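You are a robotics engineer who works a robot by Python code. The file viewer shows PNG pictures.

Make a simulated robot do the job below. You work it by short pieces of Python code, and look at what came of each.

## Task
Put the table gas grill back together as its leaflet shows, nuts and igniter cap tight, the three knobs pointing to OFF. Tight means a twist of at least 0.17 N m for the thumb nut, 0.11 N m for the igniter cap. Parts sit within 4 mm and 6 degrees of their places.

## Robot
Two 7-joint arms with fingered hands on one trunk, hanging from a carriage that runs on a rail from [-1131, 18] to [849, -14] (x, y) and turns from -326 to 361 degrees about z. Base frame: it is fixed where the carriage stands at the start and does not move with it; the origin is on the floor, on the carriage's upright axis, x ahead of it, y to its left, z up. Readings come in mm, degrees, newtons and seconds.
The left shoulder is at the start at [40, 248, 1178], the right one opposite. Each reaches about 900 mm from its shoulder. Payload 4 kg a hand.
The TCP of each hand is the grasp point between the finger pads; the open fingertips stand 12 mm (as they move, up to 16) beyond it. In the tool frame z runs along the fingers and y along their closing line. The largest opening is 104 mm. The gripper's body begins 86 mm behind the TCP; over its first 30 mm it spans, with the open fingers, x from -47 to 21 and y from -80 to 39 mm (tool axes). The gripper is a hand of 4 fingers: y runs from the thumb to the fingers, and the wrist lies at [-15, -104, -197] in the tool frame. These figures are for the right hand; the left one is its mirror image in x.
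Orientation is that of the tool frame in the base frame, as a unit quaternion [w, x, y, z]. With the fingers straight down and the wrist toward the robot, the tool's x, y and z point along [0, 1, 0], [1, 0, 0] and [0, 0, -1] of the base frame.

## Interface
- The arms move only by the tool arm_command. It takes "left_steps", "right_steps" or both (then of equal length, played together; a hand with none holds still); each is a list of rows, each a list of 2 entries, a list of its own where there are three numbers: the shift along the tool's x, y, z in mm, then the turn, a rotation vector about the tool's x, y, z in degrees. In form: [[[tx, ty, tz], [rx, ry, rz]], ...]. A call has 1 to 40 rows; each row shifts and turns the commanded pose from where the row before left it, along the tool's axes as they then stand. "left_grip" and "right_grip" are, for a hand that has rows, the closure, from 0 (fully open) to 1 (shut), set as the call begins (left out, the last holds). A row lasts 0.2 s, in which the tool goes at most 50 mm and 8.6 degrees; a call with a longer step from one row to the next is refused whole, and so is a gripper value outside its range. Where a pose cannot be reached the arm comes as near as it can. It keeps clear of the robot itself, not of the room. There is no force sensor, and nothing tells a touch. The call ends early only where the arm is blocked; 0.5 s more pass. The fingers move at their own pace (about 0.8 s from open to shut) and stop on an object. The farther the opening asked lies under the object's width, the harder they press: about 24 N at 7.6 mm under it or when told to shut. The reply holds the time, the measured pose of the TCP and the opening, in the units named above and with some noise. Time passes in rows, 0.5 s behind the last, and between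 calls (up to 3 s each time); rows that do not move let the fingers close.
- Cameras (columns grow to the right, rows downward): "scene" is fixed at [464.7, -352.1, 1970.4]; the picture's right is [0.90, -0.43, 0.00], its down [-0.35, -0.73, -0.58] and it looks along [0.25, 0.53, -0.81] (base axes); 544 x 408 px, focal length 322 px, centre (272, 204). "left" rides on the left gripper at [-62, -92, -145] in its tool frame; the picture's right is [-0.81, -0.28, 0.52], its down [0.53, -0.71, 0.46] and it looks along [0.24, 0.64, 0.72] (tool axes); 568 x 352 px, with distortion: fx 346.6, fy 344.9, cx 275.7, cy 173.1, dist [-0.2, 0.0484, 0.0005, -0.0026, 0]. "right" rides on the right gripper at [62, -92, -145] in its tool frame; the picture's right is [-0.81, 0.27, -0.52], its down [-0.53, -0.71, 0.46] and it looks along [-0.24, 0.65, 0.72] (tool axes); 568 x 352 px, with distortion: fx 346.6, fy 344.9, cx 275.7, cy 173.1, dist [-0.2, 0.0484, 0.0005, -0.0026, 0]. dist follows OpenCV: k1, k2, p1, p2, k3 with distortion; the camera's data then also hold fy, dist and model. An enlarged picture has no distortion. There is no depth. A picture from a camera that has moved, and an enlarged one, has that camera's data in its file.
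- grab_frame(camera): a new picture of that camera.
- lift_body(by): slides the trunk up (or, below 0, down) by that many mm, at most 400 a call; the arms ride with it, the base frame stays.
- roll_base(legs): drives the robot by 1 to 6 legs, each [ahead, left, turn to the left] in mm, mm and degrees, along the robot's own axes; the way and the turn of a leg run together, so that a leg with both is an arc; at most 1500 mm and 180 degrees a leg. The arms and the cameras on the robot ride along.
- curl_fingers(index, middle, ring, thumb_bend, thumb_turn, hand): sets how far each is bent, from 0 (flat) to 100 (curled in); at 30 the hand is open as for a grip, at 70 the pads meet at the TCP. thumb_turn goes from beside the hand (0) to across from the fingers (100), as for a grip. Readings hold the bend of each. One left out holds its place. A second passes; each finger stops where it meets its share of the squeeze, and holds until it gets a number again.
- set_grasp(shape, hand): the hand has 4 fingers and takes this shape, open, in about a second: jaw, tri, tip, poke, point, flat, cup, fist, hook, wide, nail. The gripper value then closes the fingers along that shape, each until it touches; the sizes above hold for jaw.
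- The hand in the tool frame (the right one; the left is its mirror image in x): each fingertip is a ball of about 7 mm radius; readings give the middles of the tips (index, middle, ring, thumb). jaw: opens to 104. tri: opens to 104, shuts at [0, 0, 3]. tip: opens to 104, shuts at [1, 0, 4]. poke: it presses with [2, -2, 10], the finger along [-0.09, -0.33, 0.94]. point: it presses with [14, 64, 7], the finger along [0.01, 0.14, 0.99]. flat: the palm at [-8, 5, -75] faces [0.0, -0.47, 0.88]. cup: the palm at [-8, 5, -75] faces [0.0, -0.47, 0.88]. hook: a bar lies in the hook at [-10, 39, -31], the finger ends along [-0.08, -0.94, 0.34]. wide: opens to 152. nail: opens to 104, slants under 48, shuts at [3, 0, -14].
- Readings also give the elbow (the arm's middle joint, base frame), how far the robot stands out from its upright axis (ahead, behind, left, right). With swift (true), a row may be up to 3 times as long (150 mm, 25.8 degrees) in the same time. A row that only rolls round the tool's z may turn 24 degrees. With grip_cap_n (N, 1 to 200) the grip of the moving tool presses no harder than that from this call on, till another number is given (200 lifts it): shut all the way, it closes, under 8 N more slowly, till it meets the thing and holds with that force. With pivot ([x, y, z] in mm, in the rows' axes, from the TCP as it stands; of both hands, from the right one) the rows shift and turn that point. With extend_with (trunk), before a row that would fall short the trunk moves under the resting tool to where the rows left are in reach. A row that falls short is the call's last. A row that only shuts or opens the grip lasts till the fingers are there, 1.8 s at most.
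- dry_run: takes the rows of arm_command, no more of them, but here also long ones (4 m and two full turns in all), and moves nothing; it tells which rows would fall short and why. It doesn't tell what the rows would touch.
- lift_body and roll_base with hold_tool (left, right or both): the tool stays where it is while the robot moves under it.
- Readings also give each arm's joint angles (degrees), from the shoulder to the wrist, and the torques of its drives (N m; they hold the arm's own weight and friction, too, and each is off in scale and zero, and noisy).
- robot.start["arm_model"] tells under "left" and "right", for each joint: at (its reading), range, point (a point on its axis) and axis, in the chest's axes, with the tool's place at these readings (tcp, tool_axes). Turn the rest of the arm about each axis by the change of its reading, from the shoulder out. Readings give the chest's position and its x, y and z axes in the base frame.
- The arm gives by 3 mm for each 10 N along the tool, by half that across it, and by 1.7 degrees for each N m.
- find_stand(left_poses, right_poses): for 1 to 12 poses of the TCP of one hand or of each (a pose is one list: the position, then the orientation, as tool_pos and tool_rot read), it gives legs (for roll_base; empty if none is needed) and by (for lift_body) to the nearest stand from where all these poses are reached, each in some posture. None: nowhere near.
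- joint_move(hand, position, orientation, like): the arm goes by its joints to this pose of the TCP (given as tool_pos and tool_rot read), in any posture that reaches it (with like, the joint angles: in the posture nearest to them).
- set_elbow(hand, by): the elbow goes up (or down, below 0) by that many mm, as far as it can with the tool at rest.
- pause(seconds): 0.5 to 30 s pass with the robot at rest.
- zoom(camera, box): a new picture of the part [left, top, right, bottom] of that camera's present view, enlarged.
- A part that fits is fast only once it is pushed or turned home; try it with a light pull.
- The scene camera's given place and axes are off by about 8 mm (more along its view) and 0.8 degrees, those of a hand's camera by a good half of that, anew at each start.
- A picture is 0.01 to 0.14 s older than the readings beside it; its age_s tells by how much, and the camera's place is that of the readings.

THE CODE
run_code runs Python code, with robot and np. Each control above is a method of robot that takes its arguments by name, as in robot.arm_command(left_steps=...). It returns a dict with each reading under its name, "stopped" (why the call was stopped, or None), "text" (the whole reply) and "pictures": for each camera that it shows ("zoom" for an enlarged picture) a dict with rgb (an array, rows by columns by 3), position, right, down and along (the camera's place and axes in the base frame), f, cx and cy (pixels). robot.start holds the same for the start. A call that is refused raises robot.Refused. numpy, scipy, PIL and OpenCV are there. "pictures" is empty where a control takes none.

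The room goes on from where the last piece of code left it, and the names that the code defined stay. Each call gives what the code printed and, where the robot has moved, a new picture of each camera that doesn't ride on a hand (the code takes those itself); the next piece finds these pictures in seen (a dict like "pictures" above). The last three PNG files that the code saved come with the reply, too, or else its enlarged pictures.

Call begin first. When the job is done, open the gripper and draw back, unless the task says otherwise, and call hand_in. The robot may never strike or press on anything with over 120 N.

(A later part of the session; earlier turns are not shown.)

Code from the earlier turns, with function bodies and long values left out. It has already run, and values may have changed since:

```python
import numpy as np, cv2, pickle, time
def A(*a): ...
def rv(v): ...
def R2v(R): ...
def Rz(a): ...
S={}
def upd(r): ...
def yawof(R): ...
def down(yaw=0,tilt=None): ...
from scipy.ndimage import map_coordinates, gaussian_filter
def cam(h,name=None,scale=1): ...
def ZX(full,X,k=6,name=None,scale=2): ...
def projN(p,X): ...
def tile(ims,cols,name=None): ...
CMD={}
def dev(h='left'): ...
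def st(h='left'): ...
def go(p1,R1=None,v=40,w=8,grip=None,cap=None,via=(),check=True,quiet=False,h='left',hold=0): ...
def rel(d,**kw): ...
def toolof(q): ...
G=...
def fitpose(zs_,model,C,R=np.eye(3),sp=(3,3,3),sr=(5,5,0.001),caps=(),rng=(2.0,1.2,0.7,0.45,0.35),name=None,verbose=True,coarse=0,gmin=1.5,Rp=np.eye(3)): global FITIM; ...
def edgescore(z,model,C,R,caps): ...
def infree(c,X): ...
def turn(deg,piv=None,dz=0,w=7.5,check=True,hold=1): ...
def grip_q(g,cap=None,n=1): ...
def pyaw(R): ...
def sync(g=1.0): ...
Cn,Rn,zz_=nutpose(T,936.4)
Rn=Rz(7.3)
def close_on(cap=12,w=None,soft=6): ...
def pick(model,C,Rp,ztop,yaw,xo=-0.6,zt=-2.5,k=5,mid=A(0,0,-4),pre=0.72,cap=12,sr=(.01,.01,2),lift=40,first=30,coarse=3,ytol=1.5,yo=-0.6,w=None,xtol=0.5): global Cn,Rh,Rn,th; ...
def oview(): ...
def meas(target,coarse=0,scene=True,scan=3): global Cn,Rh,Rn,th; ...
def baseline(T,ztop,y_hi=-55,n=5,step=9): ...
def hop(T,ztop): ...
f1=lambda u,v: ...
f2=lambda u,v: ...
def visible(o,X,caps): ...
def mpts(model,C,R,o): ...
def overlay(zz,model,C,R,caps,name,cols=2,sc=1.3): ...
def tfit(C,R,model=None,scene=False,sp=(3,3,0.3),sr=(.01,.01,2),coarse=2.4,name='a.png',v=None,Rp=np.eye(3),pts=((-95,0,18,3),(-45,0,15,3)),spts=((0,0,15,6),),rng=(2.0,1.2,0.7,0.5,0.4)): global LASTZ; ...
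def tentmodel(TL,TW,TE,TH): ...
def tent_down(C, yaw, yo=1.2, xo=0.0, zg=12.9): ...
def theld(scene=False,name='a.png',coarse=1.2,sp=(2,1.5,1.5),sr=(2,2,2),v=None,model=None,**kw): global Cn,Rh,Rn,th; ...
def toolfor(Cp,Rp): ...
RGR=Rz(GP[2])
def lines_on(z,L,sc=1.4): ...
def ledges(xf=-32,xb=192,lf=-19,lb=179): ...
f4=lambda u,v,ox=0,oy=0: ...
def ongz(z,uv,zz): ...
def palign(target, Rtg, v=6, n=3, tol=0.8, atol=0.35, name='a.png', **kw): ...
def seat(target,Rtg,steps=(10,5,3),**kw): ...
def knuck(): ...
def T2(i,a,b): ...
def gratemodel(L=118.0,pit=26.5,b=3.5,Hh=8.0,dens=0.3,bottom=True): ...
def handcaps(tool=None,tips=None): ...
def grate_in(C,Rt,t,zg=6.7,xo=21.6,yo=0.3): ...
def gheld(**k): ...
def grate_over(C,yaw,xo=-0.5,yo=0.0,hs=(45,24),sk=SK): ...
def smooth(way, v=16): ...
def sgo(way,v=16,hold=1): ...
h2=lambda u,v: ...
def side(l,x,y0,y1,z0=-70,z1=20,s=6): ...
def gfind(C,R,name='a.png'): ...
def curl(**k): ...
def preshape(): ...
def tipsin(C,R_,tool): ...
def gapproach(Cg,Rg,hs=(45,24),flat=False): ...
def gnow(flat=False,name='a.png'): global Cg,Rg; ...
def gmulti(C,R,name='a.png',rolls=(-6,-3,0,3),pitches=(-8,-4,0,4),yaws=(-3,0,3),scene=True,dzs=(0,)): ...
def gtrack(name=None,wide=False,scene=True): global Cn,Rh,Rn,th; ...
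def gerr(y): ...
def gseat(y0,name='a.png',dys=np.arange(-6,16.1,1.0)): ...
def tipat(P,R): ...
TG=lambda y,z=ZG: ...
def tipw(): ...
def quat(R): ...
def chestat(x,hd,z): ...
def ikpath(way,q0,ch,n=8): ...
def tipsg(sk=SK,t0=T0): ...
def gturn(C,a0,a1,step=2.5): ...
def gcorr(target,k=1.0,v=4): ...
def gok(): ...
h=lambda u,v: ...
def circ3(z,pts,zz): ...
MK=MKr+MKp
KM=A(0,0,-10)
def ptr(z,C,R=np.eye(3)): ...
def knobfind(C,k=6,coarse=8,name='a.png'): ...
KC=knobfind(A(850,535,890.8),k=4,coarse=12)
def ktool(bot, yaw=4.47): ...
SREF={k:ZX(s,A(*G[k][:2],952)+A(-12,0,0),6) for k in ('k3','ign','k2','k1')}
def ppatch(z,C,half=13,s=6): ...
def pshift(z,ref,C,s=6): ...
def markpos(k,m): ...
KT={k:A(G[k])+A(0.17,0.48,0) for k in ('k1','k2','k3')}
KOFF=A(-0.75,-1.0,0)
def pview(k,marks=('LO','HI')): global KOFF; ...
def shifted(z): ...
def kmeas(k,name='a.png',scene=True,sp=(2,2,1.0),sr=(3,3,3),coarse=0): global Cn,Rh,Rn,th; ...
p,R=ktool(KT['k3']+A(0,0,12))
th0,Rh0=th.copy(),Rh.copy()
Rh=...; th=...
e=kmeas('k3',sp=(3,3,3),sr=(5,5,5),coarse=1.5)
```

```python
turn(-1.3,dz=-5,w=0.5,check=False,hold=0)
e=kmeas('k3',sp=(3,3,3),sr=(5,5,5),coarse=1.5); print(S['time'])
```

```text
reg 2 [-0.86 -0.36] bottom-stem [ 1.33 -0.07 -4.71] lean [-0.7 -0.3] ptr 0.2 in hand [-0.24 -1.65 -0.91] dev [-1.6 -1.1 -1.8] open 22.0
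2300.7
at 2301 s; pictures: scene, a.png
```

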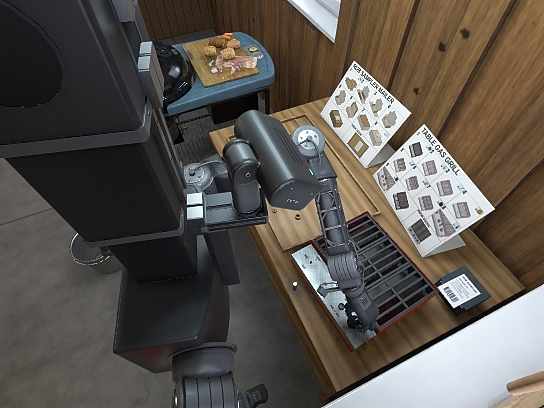

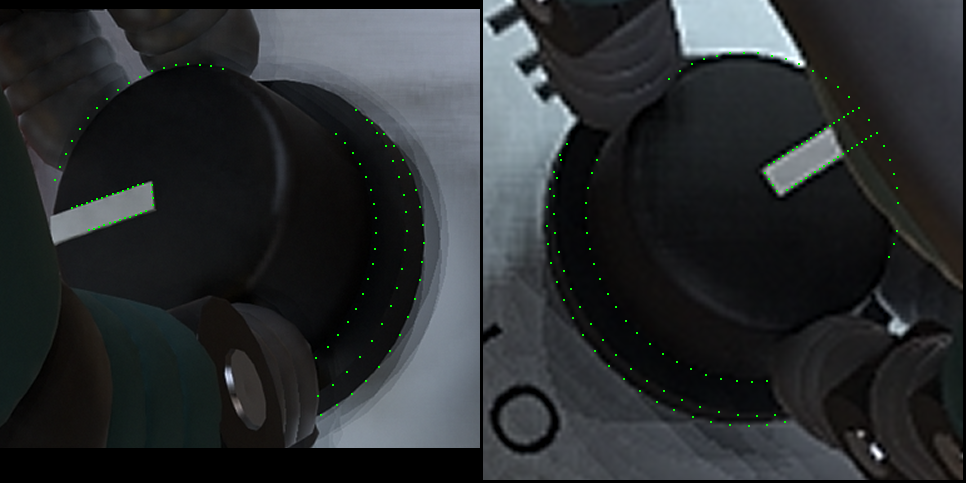

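```python
for i in range(3):
    rel(A(-0.7*e[0],-0.7*e[1],-3.5),v=2.5,check=False,quiet=True)
    e=kmeas('k3',sp=(3,3,3),sr=(5,5,5),coarse=1.5,name='abc'[i]+'.png')
    if th[2]<-3 or dev()[0][2]>2.5: break
```

```text
reg 2 [0.48 0.35] bottom-stem [ 0.33 -0.33 -7.93] lean [-0.2 -0.5] ptr -0.4 in hand [ 0.3  -1.1  -0.21] dev [-0.  -0.3 -1.2] open 21.9
reg 1 [ 0.7  -0.42] bottom-stem [  0.25   0.06 -11.52] lean [ 4.1 -1.2] ptr -1.6 in hand [ 1.68 -0.55 -0.36] dev [ 0.6 -0.8 -1.1] open 21.2
reg 1 [-1.07 -0.56] bottom-stem [  0.53  -0.01 -13.74] lean [1.3 0.4] ptr -0.4 in hand [ 0.99 -1.74 -1.17] dev [-0.3 -0.7 -0.8] open 20.3
at 2303 s; pictures: scene, a.png, b.png, c.png
```

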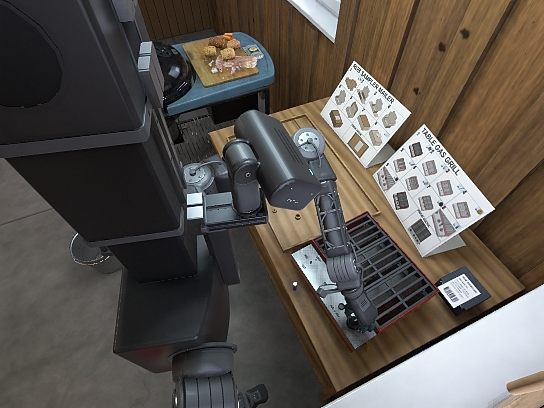

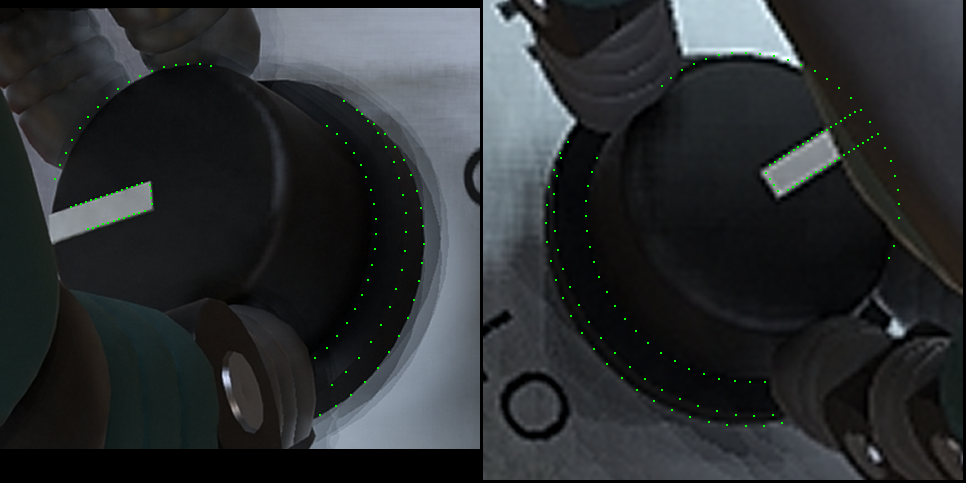

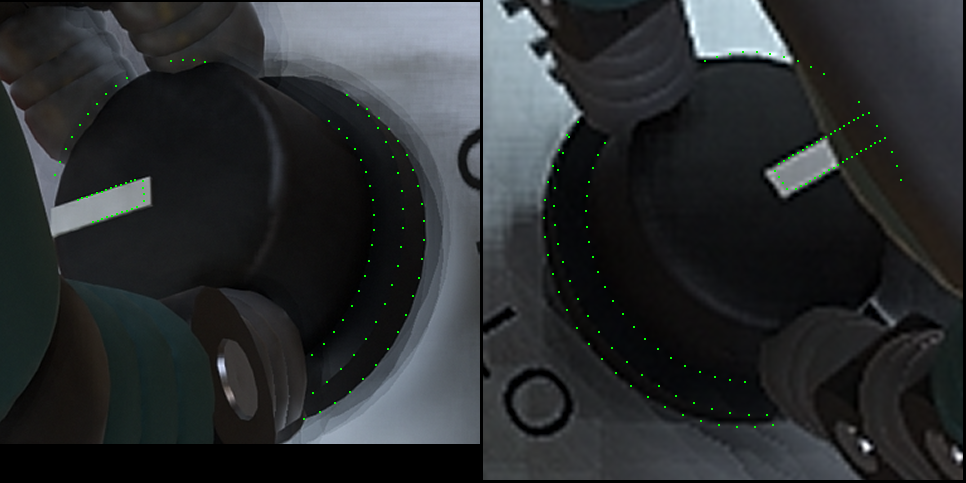

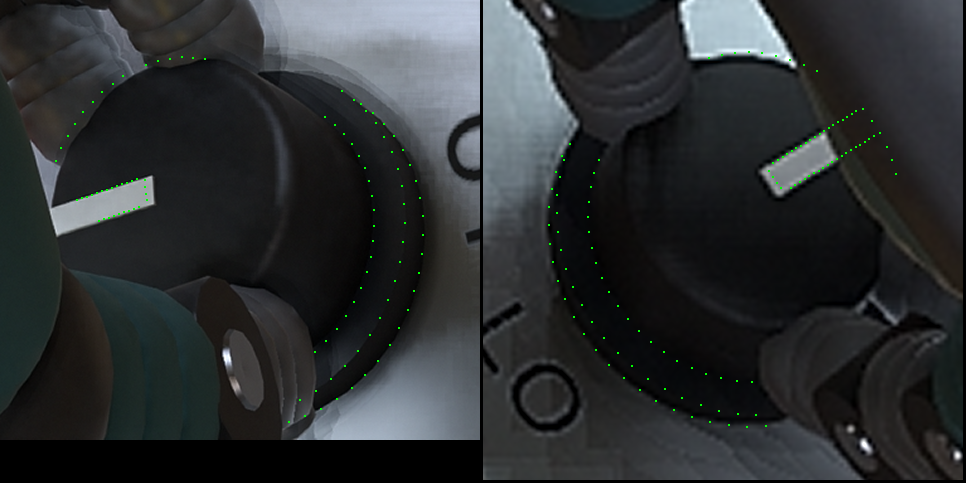

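```python
def kmulti(k,dzs=(-3,-1.5,0,1.5),name='a.png',scene=True,C0=None):
    global Cn,Rn,th,Rh
    f,caps,sh=pview(k); p,R=toolof(f); p=p-KOFF; caps=handcaps((p,R)); C=p+R@th if C0 is None else A(C0); Rk=Rz(pyaw(R@Rh)) if C0 is None else RGR
    zz=[shifted(ZX(f,C+KM+KOFF,4))]+([ZX(cam('scene'),C+KM,6)] if scene else []); res=[]
    for dz in dzs:
        C1,R1=fitpose(zz,MK,C-A(0,0,dz),Rk,sp=(3,3,3),sr=(2,2,5),caps=caps,verbose=False,coarse=1.5); res.append((sum(edgescore(z,MK,C1,R1,caps) for z in zz),C1,R1,FITIM[:]))
    sc,Cn,Rn,ims=max(res,key=lambda r:r[0]); tile(ims,2,name); th,Rh=R.T@(Cn-p),R.T@Rn
    e=Cn+Rn@A(0,0,-24.2)-KT[k]
    print('reg',len(sh),'sc %.1f'%sc,'bottom-stem',e,'lean',np.degrees(Rn[:2,2]).round(1),'ptr %.1f'%(pyaw(Rn)-4.47),'in hand',th,'dev',dev()[0].round(1),'open',S['left_opening'])
    return e
e=kmulti('k3')
rel((0,0,-4),v=2,check=False,quiet=True,grip=1.0,cap=16,hold=1); e=kmulti('k3',name='b.png')
rel((0,0,-3),v=2,check=False,quiet=True,hold=1); e=kmulti('k3',name='c.png'); print(S['left_fingertips'])
```

```text
reg 1 sc 5.6 bottom-stem [  0.59  -0.04 -13.73] lean [0.9 0.5] ptr -0.2 in hand [ 0.89 -1.77 -1.18] dev [-0.3 -0.7 -0.8] open 20.3
reg 2 sc 5.9 bottom-stem [  0.48  -0.41 -12.67] lean [0.2 0.3] ptr -0.4 in hand [ 0.85 -1.71 -0.64] dev [-0.3 -1.2  3.7] open 18.9
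reg 2 sc 6.1 bottom-stem [  0.51  -0.45 -12.7 ] lean [-0.4  0.3] ptr -0.6 in hand [ 0.65 -2.41 -0.82] dev [ 0.4 -2.9  7.8] open 19.2
[[-9.6, 12.8, 3.4], [9.2, 13.6, 3.0], [24.7, -3.9, -65.2], [0.6, -22.4, 3.0]]
at 2305 s; pictures: scene, a.png, b.png, c.png
```

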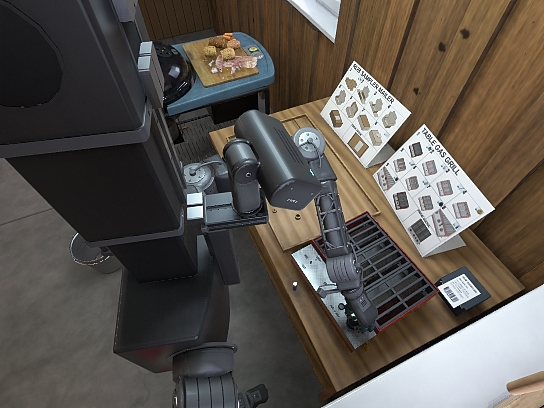

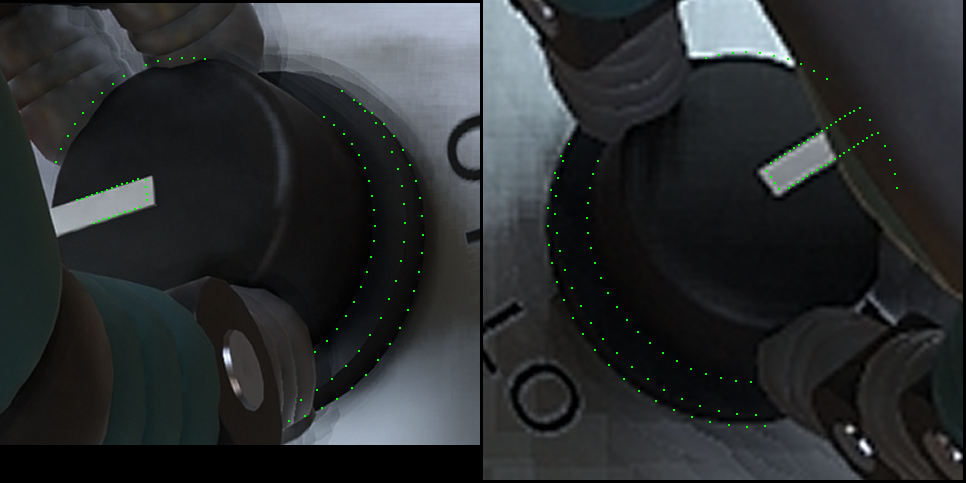

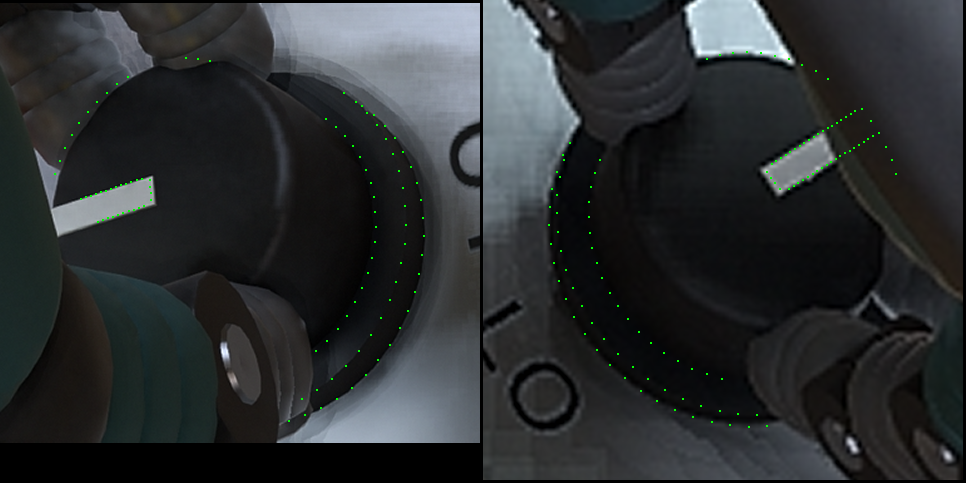

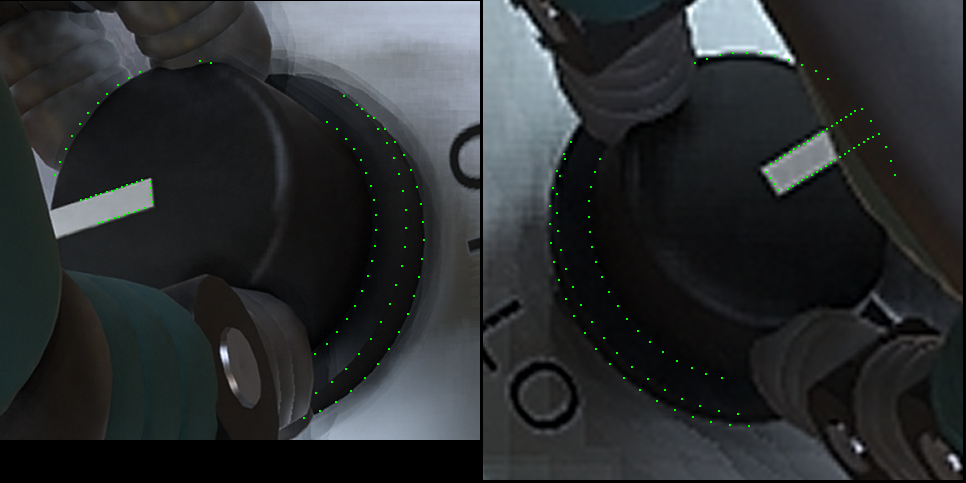

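```python
rel((0,0,7),v=4,check=False,quiet=True,grip=1.0,cap=3,hold=2); e=kmulti('k3',name='a.png')
rel((0,0,4),v=2,check=False,quiet=True,hold=1); e=kmulti('k3',name='b.png',dzs=(-4,-2,0))
rel((0,0,4),v=2,check=False,quiet=True,hold=1); e=kmulti('k3',name='c.png',dzs=(-6,-4,-2,0)); print(S['left_fingertips'])
```

```text
reg 1 sc 6.0 bottom-stem [  0.65  -0.35 -12.99] lean [-0.4  0.4] ptr -0.7 in hand [ 0.85 -1.7   0.15] dev [-0.9 -1.8  2.2] open 18.4
reg 1 sc 5.9 bottom-stem [  0.62  -0.4  -12.94] lean [-0.4  0.6] ptr -0.8 in hand [ 0.58 -1.42  0.8 ] dev [ 0.7 -1.7 -2.3] open 18.2
reg 2 sc 6.2 bottom-stem [  0.66  -0.5  -12.86] lean [-0.9  0.8] ptr -0.6 in hand [ 0.71 -1.24  4.18] dev [-0.  -0.9 -2.5] open 17.6
[[-9.5, 16.0, 5.9], [9.0, 16.2, 3.9], [25.0, -6.0, -61.7], [0.1, -21.1, 2.4]]
at 2307 s; pictures: scene, a.png, b.png, c.png
```

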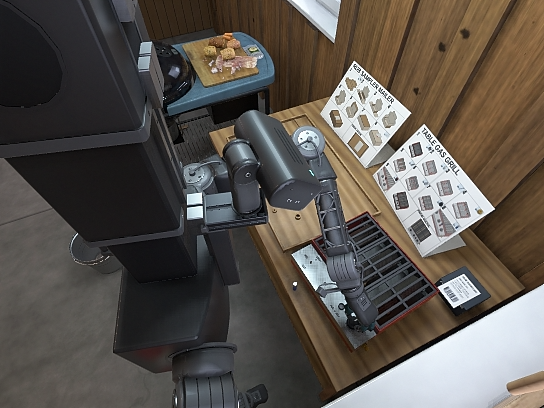

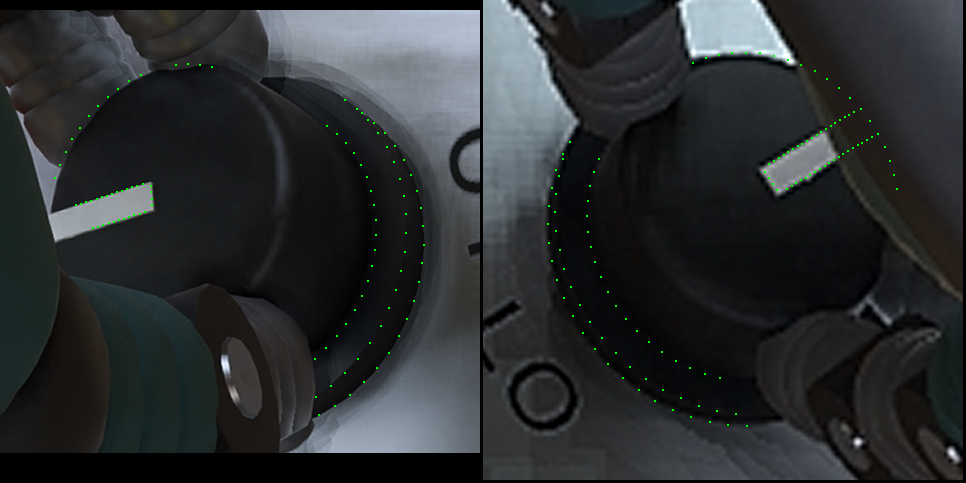

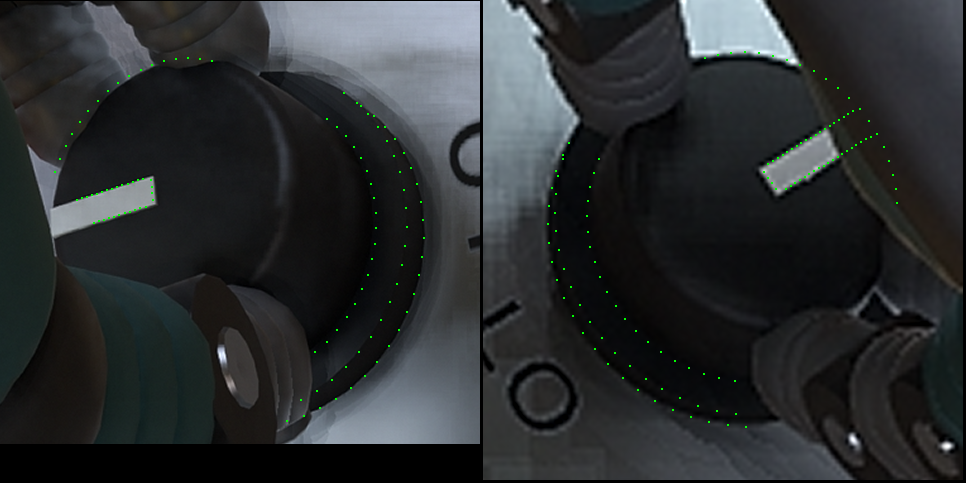

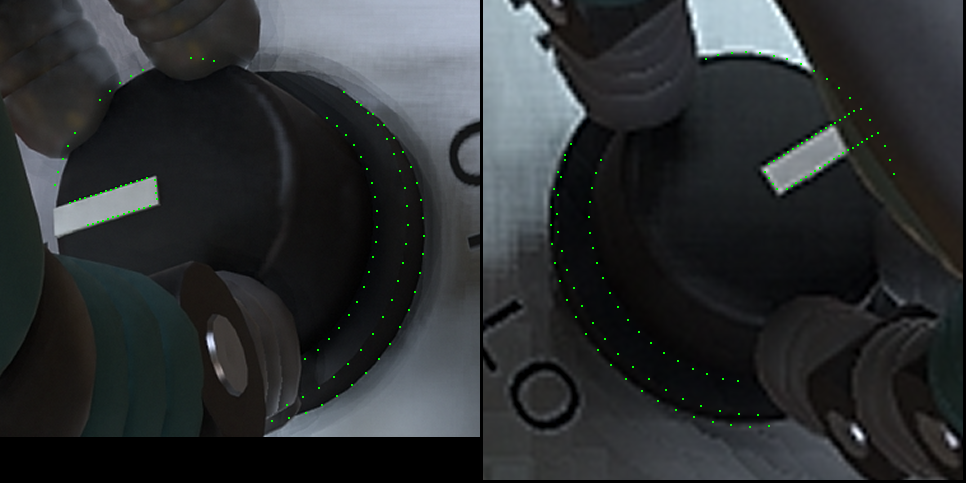

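```python
grip_q(0.62,cap=200,n=3); sync(0.6); e=kmulti('k3',C0=KT['k3']+A(0.5,-0.4,11.4),dzs=(0,))
R=CMD['left'][1]; rel(R@(th-A(0,-1.3,-6)),v=4,check=False,quiet=True,hold=1); e=kmulti('k3',C0=KT['k3']+A(0.5,-0.4,11.4),dzs=(0,))
close_on(4,w=33,soft=4); e=kmulti('k3',C0=KT['k3']+A(0.5,-0.4,11.4),dzs=(0,))
for i in range(2):
    rel((0,0,3.5),v=2,check=False,quiet=True,hold=1); e=kmulti('k3',name='bc'[i]+'.png',dzs=(-4,-2,0))
```

```text
reg 1 sc 6.5 bottom-stem [  0.63  -0.17 -12.97] lean [-0.8  0. ] ptr -0.8 in hand [ 0.7  -0.84  6.21] dev [ 0.3 -0.4 -0.2] open 40.3
reg 1 sc 5.9 bottom-stem [  0.6    0.16 -12.93] lean [-1.  -0.7] ptr -1.1 in hand [-0.47 -1.9  -6.43] dev [-0.1 -0.1 -0.5] open 40.3
closing [25.3, 24.9, 24.9] tips [-8.3, 16.3, 4.6] [0.1, -24.8, 3.6]
reg 1 sc 5.9 bottom-stem [  0.64  -0.46 -12.92] lean [-0.8  0.6] ptr -0.6 in hand [-0.24 -2.73 -5.73] dev [-0.5 -2.1 -0.8] open 24.9
reg 1 sc 5.9 bottom-stem [  0.62  -0.44 -12.82] lean [-1.1  0.8] ptr -1.2 in hand [-0.08 -2.27 -4.5 ] dev [-1.  -1.8 -2.2] open 21.7
reg 1 sc 4.8 bottom-stem [-0.97 -0.69 -8.04] lean [-2.  -0.5] ptr -1.4 in hand [-2.39 -1.3  -5.4 ] dev [-0.5  0.7 -0.8] open 21.2
at 2315 s; pictures: scene, a.png, b.png, c.png
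```

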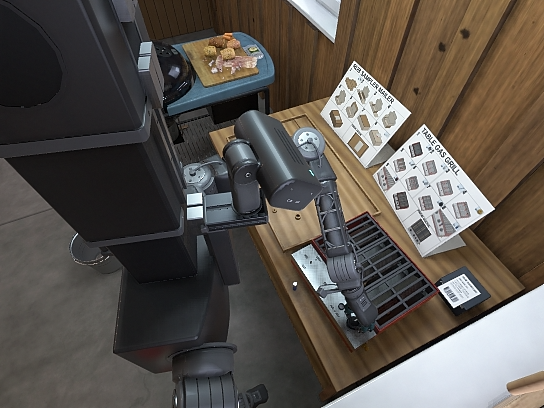

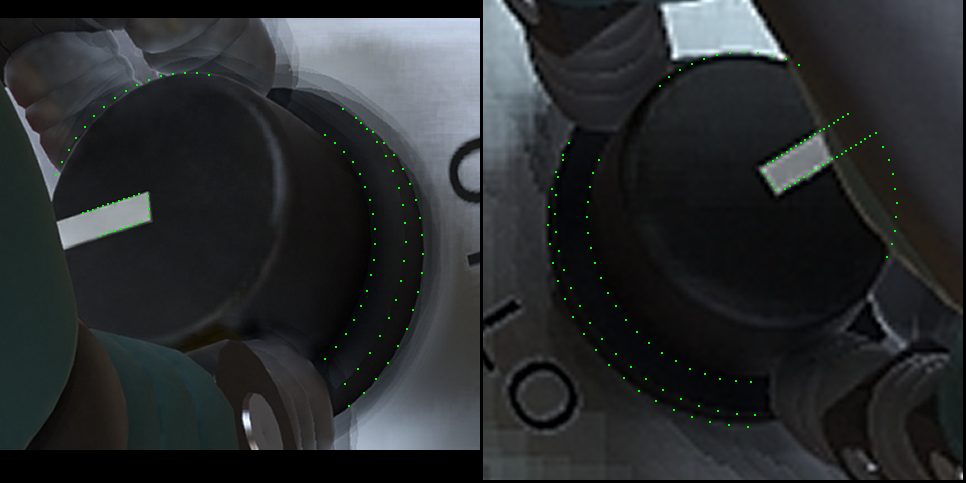

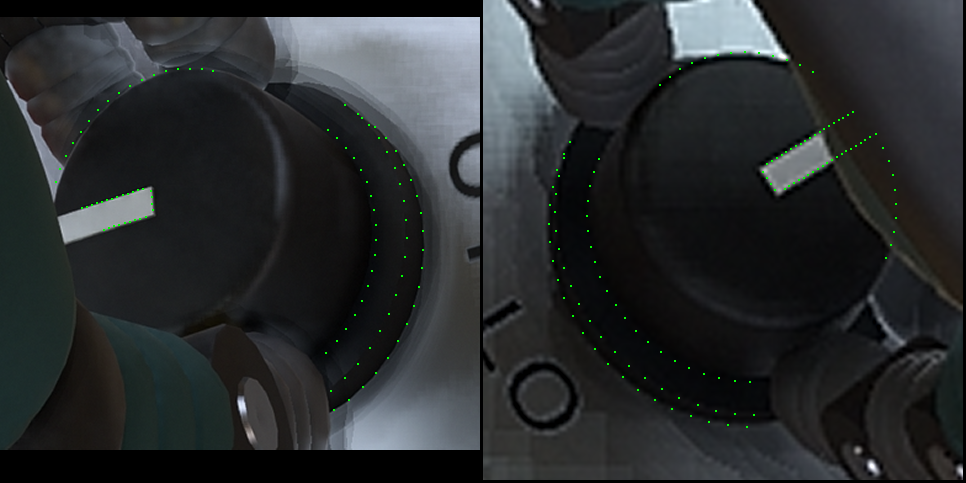

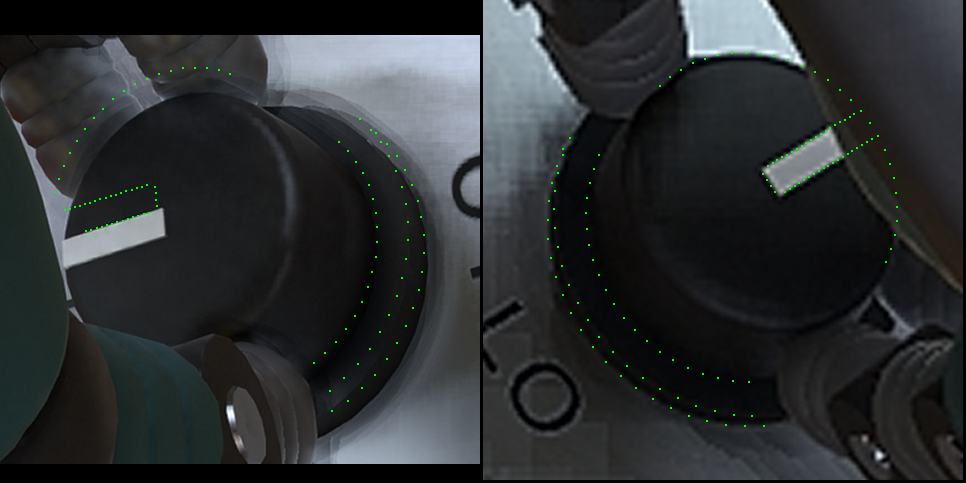

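```python
e=kmulti('k3',C0=KT['k3']+A(0.5,-0.4,11.4),dzs=(0,-2,-4)); print(S['left_fingertips'])
```

```text
reg 1 sc 6.1 bottom-stem [  0.69  -0.39 -12.97] lean [-0.9  0.6] ptr -0.6 in hand [-0.17 -1.38 -0.47] dev [-0.5  0.7 -0.8] open 21.2
[[-9.7, 17.6, 5.1], [8.9, 17.3, 5.4], [24.8, -6.2, -61.5], [1.2, -24.4, 2.8]]
at 2315 s; pictures: a.png
```

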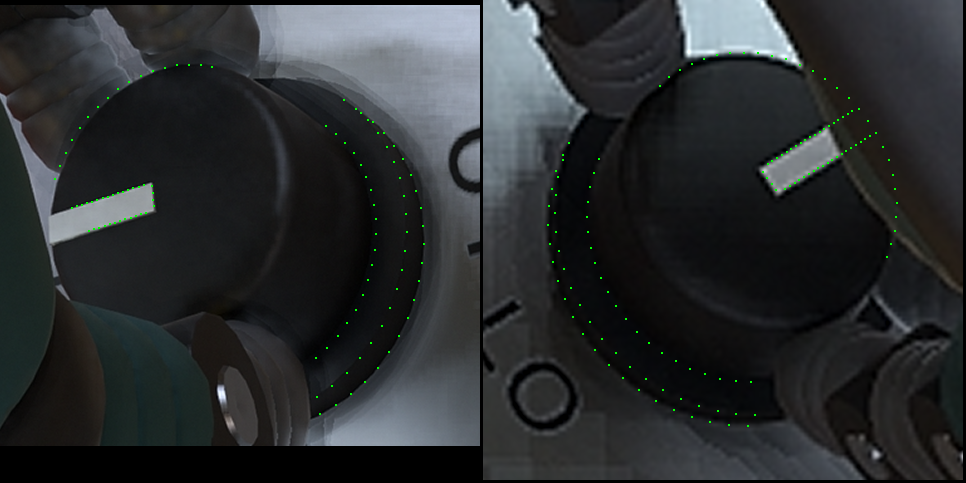

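```python
grip_q(0.58,cap=200,n=3); sync(); rel((0,0,65),v=20,check=False,quiet=True)
go((890,330,1020),down(-50),via=[(A(850,-150,1040),down(-75)),(A(890,20,1045),down(-80)),(A(890,200,1035),down(-70))],v=35,quiet=True); st()
upd(robot.set_elbow(hand='left',by=-50)); sync()
go((880,480,990),down(30),v=30,w=7,quiet=True); go((850,538,960),down(105),v=30,w=7,quiet=True); st()
pick(MK,KC[0],KC[1],890.8,105,xo=0,yo=-1.2,zt=-6.3,k=4,mid=KM,pre=None,cap=6,w=33,lift=30,first=40,xtol=0.8); st(); print(S['left_fingertips'],S['time'])
```

```text
pos [ 889.   328.7 1019.4] yaw -49.9 tilt 0.5 dev [-1.  -1.3 -0.6] [-0.4 -0.2  0.1] open 43.9 q [104, 112, -114, 120, 99, -49, -32] elb [506, 542, 1266]
pos [849.3 538.1 957.2] yaw 105.2 tilt 0.4 dev [-0.7  0.1 -2.8] [ 0.3 -0.3  0.2] open 43.9 q [118, 108, -134, 110, 47, -100, 130] elb [536, 540, 1245]
pos [849.  539.5 929.8] yaw 105.2 tilt 0.3 dev [-1.2  0.9 -1. ] [ 0.3 -0.2  0.2] open 43.9 q [107, 103, -131, 108, 50, -93, 135] elb [554, 543, 1265]
fit [849.77 538.38 890.64] axis tilt xy [-0. -0.] yaw -164.79 dx [-0.48 -0.25 -0.16  0.    0.    2.23] sd [0.12 0.11 0.29 0.01 0.01 0.71] inl 90/149
 in tool [-0.07 -0.43 39.51] error (base) [-0.14  0.75  0.49]
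fit [849.09 538.25 890.75] axis tilt xy [-0. -0.] yaw -164.27 dx [-0.68 -0.14 -0.05  0.   -0.    0.52] sd [0.15 0.17 0.29 0.01 0.01 1.46] inl 61/99
 in tool [ 0.62 -0.68 -6.25] error (base) [-0.73  0.34 -0.05]
closing [25.4, 26.5, 26.9, 26.9] tips [-8.9, 20.1, 3.2] [-0.2, -20.8, 2.5]
 in hand: origin [-0.58 -1.26 -5.56] axis lean (tool x,y) deg [ 1.39 -0.14] open 26.9
 in hand: origin [-0.91 -1.47 -5.36] axis lean (tool x,y) deg [3.04 4.55] open 25.9
pos [850.  538.9 914.8] yaw 105.1 tilt 0.0 dev [ 0.8 -0.5  0.5] [-0.   0.   0.1] open 25.9 q [90, 99, -121, 106, 54, -88, 139] elb [574, 541, 1290]
[[-8.9, 20.1, 3.2], [8.1, 20.8, 4.0], [24.7, -4.3, -63.5], [-0.2, -20.8, 2.5]] 2337.3
at 2337 s; pictures: scene, b.png
```

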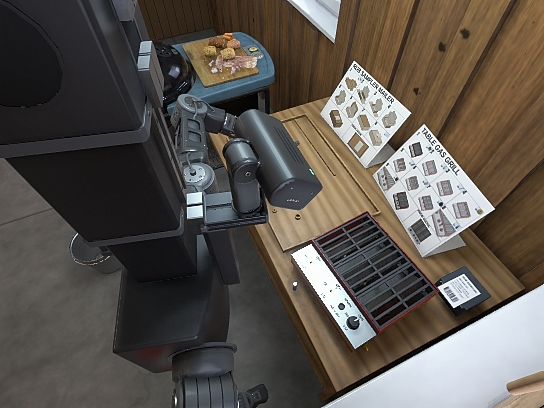

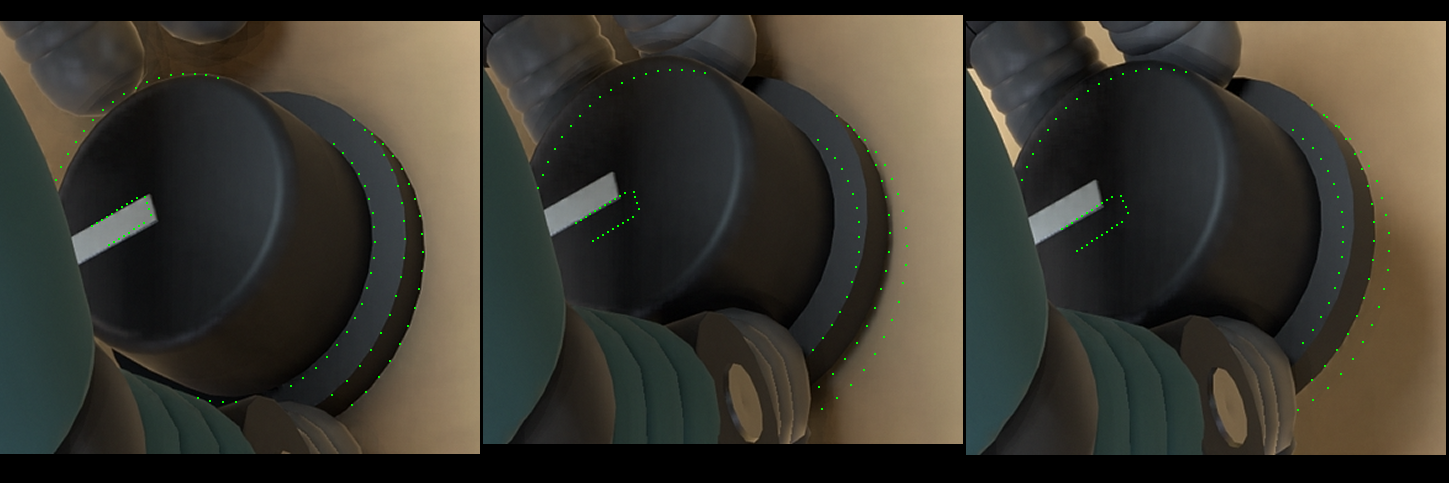

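```python
def kin(name='a.png',ptool=None,dys=(-2,0,2),dzs=(0,2)):
    global th,Rh,Cn,Rn
    f=cam('left'); p,R=toolof(f); caps=handcaps((p,R)); C=p+R@th; Rk=Rz(pyaw(R@Rh)); z=ZX(f,C+KM,4); res=[]
    for dy in dys:
        for dz in dzs:
            C1,R1=fitpose([z],MK,C+R@A(0,dy,dz),Rk,sp=(2,2,1.5),sr=(2,2,5),caps=caps,verbose=False,coarse=1.5); res.append((edgescore(z,MK,C1,R1,caps),C1,R1,FITIM[0]))
    sc,Cn,Rn,im=max(res,key=lambda r:r[0]); tile([im],1,name); th,Rh=R.T@(Cn-p),R.T@Rn
    print('sc %.2f'%sc,'in hand',th,'lean',np.degrees(-Rh[:2,2]).round(1),'ptr',round(pyaw(Rn),1),'open',S['left_opening'],'t',S['time'])
th=A(0,1,-6); Rh=CMD['left'][1].T@Rz(-165); kin()
```

```text
sc 2.94 in hand [ 1.94  2.24 -4.36] lean [-1.7 -1. ] ptr -167.1 open 25.9 t 2337.3
at 2337 s; pictures: a.png
```

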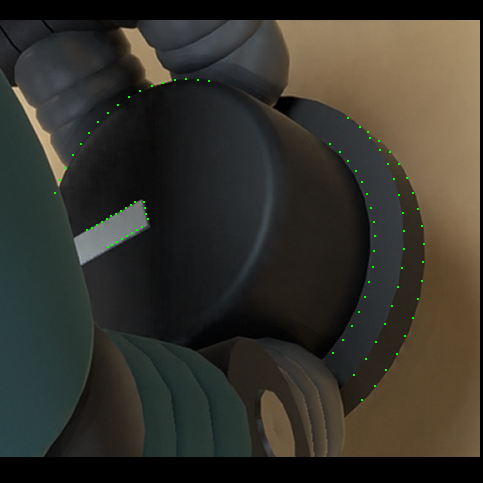

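```python
th=A(1,1,-5.5); Rh=CMD['left'][1].T@Rz(-167)
go((890,330,960),down(-55),via=[(A(865,520,945),down(95)),(A(880,470,950),down(20))],v=35,w=8,quiet=True); st(); kin(dys=(-1,1),dzs=(0,2))
if th[2]<-1.5:
    p,R=ktool(KT['k2']+A(0,0,14))
    go(p,R,via=[(A(890,230,1030),down(-70)),(A(885,30,1035),R),(p+A(15,15,35),R),(p+A(0,0,20),R,15)],v=40,hold=1); e=kmulti('k2',dzs=(-2,0,2,4))
```

```text
pos [889.9 327.8 961.3] yaw -55.0 tilt 0.1 dev [-0.1 -2.2  1.3] [ 0.  -0.1  0. ] open 25.3 q [67, 104, -94, 115, 113, -33, -48] elb [554, 544, 1318]
sc 3.41 in hand [ 2.16  2.72 -3.58] lean [ 0.7 -0.4] ptr 32.1 open 25.3 t 2342.4
pos [789.5 -83.  996.3] yaw -82.4 tilt 1.0 dev [ 0.9 -1.4 -0.1] [-0.1  0.1  0.2] open 25.0 q [73, 49, -91, 126, 64, -48, 15] elb [786, 375, 1235]
reg 2 sc 6.2 bottom-stem [ 0.23  1.41 16.56] lean [0.3 0.6] ptr 2.9 in hand [ 1.25  1.15 -6.04] dev [ 0.9 -1.4 -0.1] open 25.0
at 2346 s; pictures: scene, a.png
```

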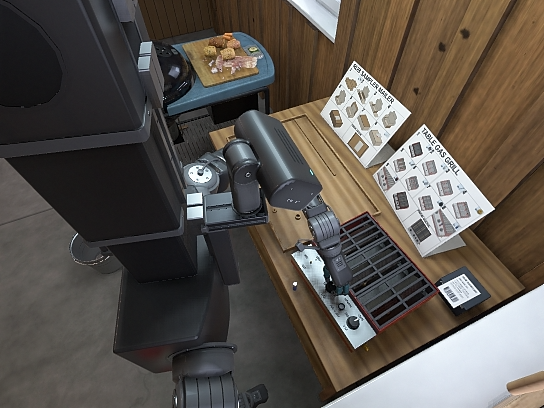

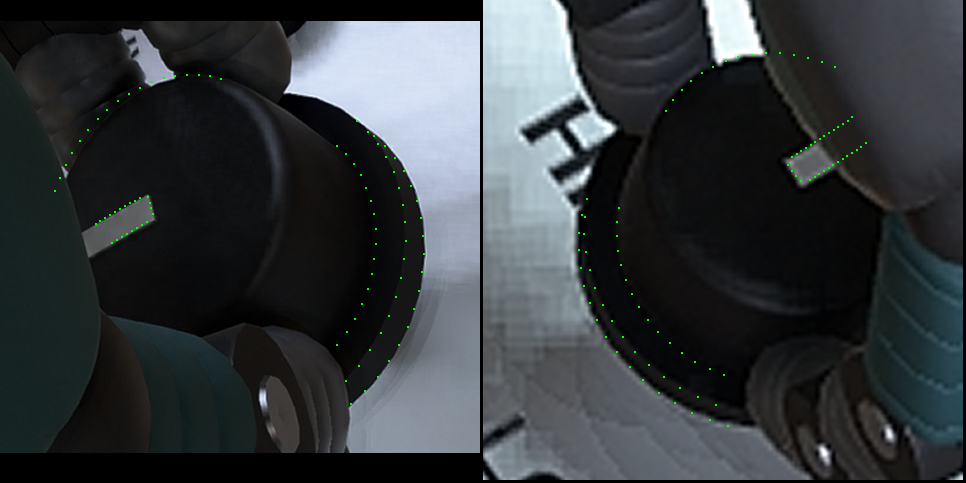

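```python
def kstep(k,zrel,gain=1.0,v=4,rot=1.0,**kw):
    p,R=CMD['left']; e=Cn+Rn@A(0,0,-24.2)-KT[k]; piv=p+R@th+A(0,0,-24.2); dR=rv(rot*R2v(RGR@Rn.T)*A(0.5,0.5,1))
    go(piv+dR@(p-piv)+A(-gain*e[0],-gain*e[1],zrel-e[2]),dR@R,v=v,check=False,quiet=True,**kw)
    return kmulti(k,dzs=(-1.5,0,1.5))
e=kstep('k2',2.0,v=6)
for i in range(3):
    if np.abs(e[:2]).max()<0.6: break
    e=kstep('k2',1.5,gain=0.7,rot=0.6)
if np.abs(e[:2]).max()<0.9:
    e=kstep('k2',-4,gain=0.5,rot=0.5,v=2.5)
    if e[2]<-2.5: e=kstep('k2',-9,gain=0.6,rot=0.5,v=2.5)
```

```text
reg 2 sc 6.0 bottom-stem [-0.21  0.29  1.29] lean [-0.  -0.1] ptr -1.0 in hand [ 1.66  1.36 -6.06] dev [ 0.6 -0.9 -0.6] open 25.0
reg 2 sc 5.9 bottom-stem [ 0.34  0.01 -3.98] lean [-0.3  0.2] ptr -2.5 in hand [ 1.69  1.08 -6.42] dev [ 0.2  0.4 -1.5] open 25.0
reg 1 sc 5.9 bottom-stem [ 0.08 -0.01 -8.97] lean [-0.6 -0.1] ptr -1.1 in hand [ 1.6   1.76 -5.22] dev [ 0.6 -0.5 -0.5] open 25.7
at 2349 s; pictures: scene, a.png
```

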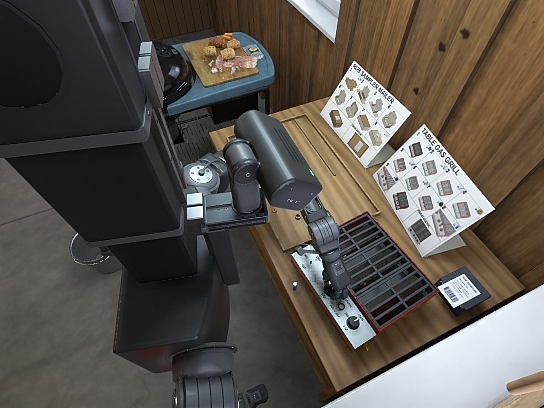

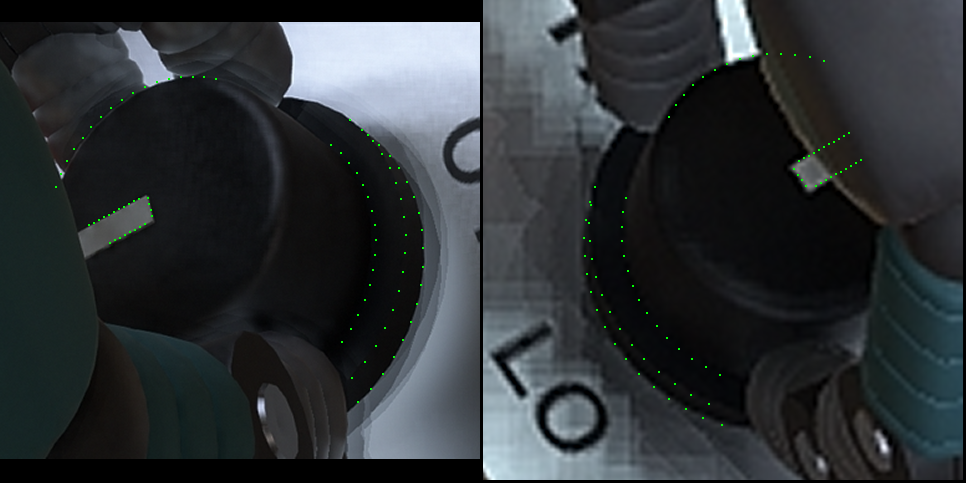

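```python
def ptrfine(C,z=None,a0=4.47,rmax=14):
    if z is None: z=shifted(ZX(cam('left'),C+KOFF,6))
    g=z['rgb'].astype(float).min(2); rs=np.arange(2.0,rmax,0.5); ts=np.arange(-4,4.01,0.05); R=Rz(a0); mids=[]; top=None
    for r in rs:
        X=C+np.c_[np.full(len(ts),r),ts,np.zeros(len(ts))]@R.T; uv=projN(z,X); v=map_coordinates(g,[uv[:,1],uv[:,0]],order=1)
        if top is None: top=v.max()
        lo=np.percentile(v,15); m=v>(top+lo)/2; wdt=m.sum()*0.05
        if 2.9<wdt<3.7 and v.max()>0.75*top: mids.append((r,ts[m].mean(),wdt))
    m=np.array(mids); sl=np.polyfit(m[:,0],m[:,1],1)
    return round(float(np.degrees(np.arctan(sl[0]))+a0-4.47),2),len(m),round(float(sl[1]),2)
print(ptrfine(Cn), yawof(CMD['left'][1]))
print('k3 scene',ptrfine(KT['k3']+A(0.6,-0.4,11.3),ZX(cam('scene'),KT['k3'],6)))
```

```text
(-0.96, 17, -0.04) -83.77045159326019
k3 scene (-1.14, 24, 0.31)
at 2349 s; pictures: 6553_zoom.png, 6555_zoom.png
```

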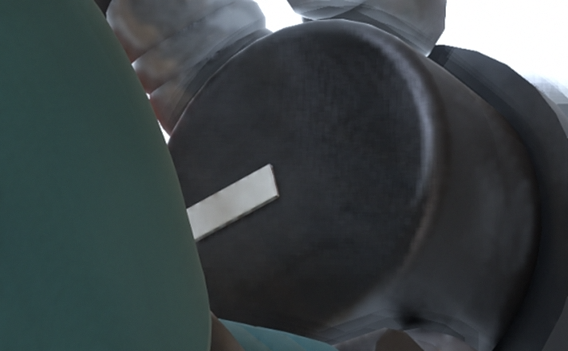

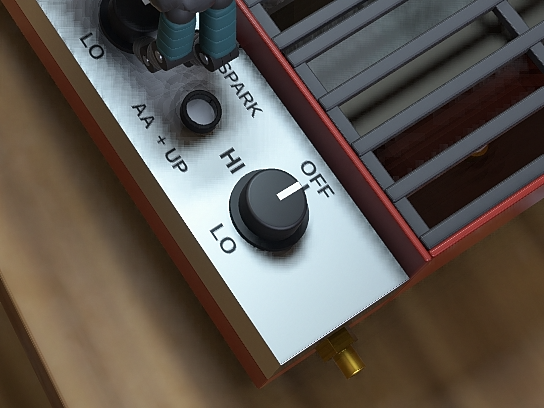

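```python
def khome(k):
    SE=KT[k]+A(0.2,0,11.4)
    rel((0,0,-5),v=2.5,check=False,quiet=True,hold=1); e=kmulti(k,dzs=(-1.5,0,1.5))
    rel((0,0,-4),v=2,check=False,quiet=True,grip=1.0,cap=16,hold=1); e=kmulti(k,C0=SE,dzs=(0,-2))
    d=dev()[0][2]
    if d<5: rel((0,0,-(6-d)),v=2,check=False,quiet=True,hold=1); e=kmulti(k,C0=SE,dzs=(0,-2))
    rel((0,0,dev()[0][2]),v=3,check=False,quiet=True,grip=1.0,cap=4,hold=2); e=kmulti(k,C0=SE,dzs=(0,-2)); print('pull')
    for i in range(2):
        rel((0,0,3.5),v=2,check=False,quiet=True,hold=1); e=kmulti(k,C0=SE,name='b.png',dzs=(0,-3,-6))
    return e
turn(0.8,check=False,hold=0)
e=khome('k2'); print(ptrfine(Cn))
```

```text
reg 1 sc 5.5 bottom-stem [  0.18   0.15 -13.57] lean [ 0.1 -0.5] ptr -1.8 in hand [ 1.58  1.83 -5.32] dev [ 1.  -0.7  0.5] open 25.3
reg 1 sc 5.5 bottom-stem [  0.35  -0.17 -13.33] lean [-0.7  0.1] ptr -1.6 in hand [ 1.54  1.   -6.89] dev [ 0.7 -0.5  2.6] open 24.4
reg 1 sc 5.4 bottom-stem [  0.35  -0.21 -13.4 ] lean [-0.7  0.2] ptr -1.4 in hand [ 1.7   0.93 -7.31] dev [ 0.6 -0.5  5.7] open 24.7
reg 1 sc 5.5 bottom-stem [  0.37  -0.2  -13.4 ] lean [-0.6  0.5] ptr -1.3 in hand [ 1.53  1.03 -6.37] dev [ 0.8 -0.4  0.8] open 26.4
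pull
reg 1 sc 5.5 bottom-stem [  0.41  -0.34 -12.8 ] lean [-0.5  0.5] ptr -1.0 in hand [ 1.83  1.73 -5.81] dev [ 0.6 -1.1 -0.9] open 25.4
reg 1 sc 5.5 bottom-stem [  0.32  -0.25 -12.82] lean [0.2 0.5] ptr -0.9 in hand [ 2.29  1.54 -4.43] dev [ 1.4  0.2 -3.8] open 24.7
(-2.01, 16, 0.08)
at 2355 s; pictures: scene, a.png, b.png
```

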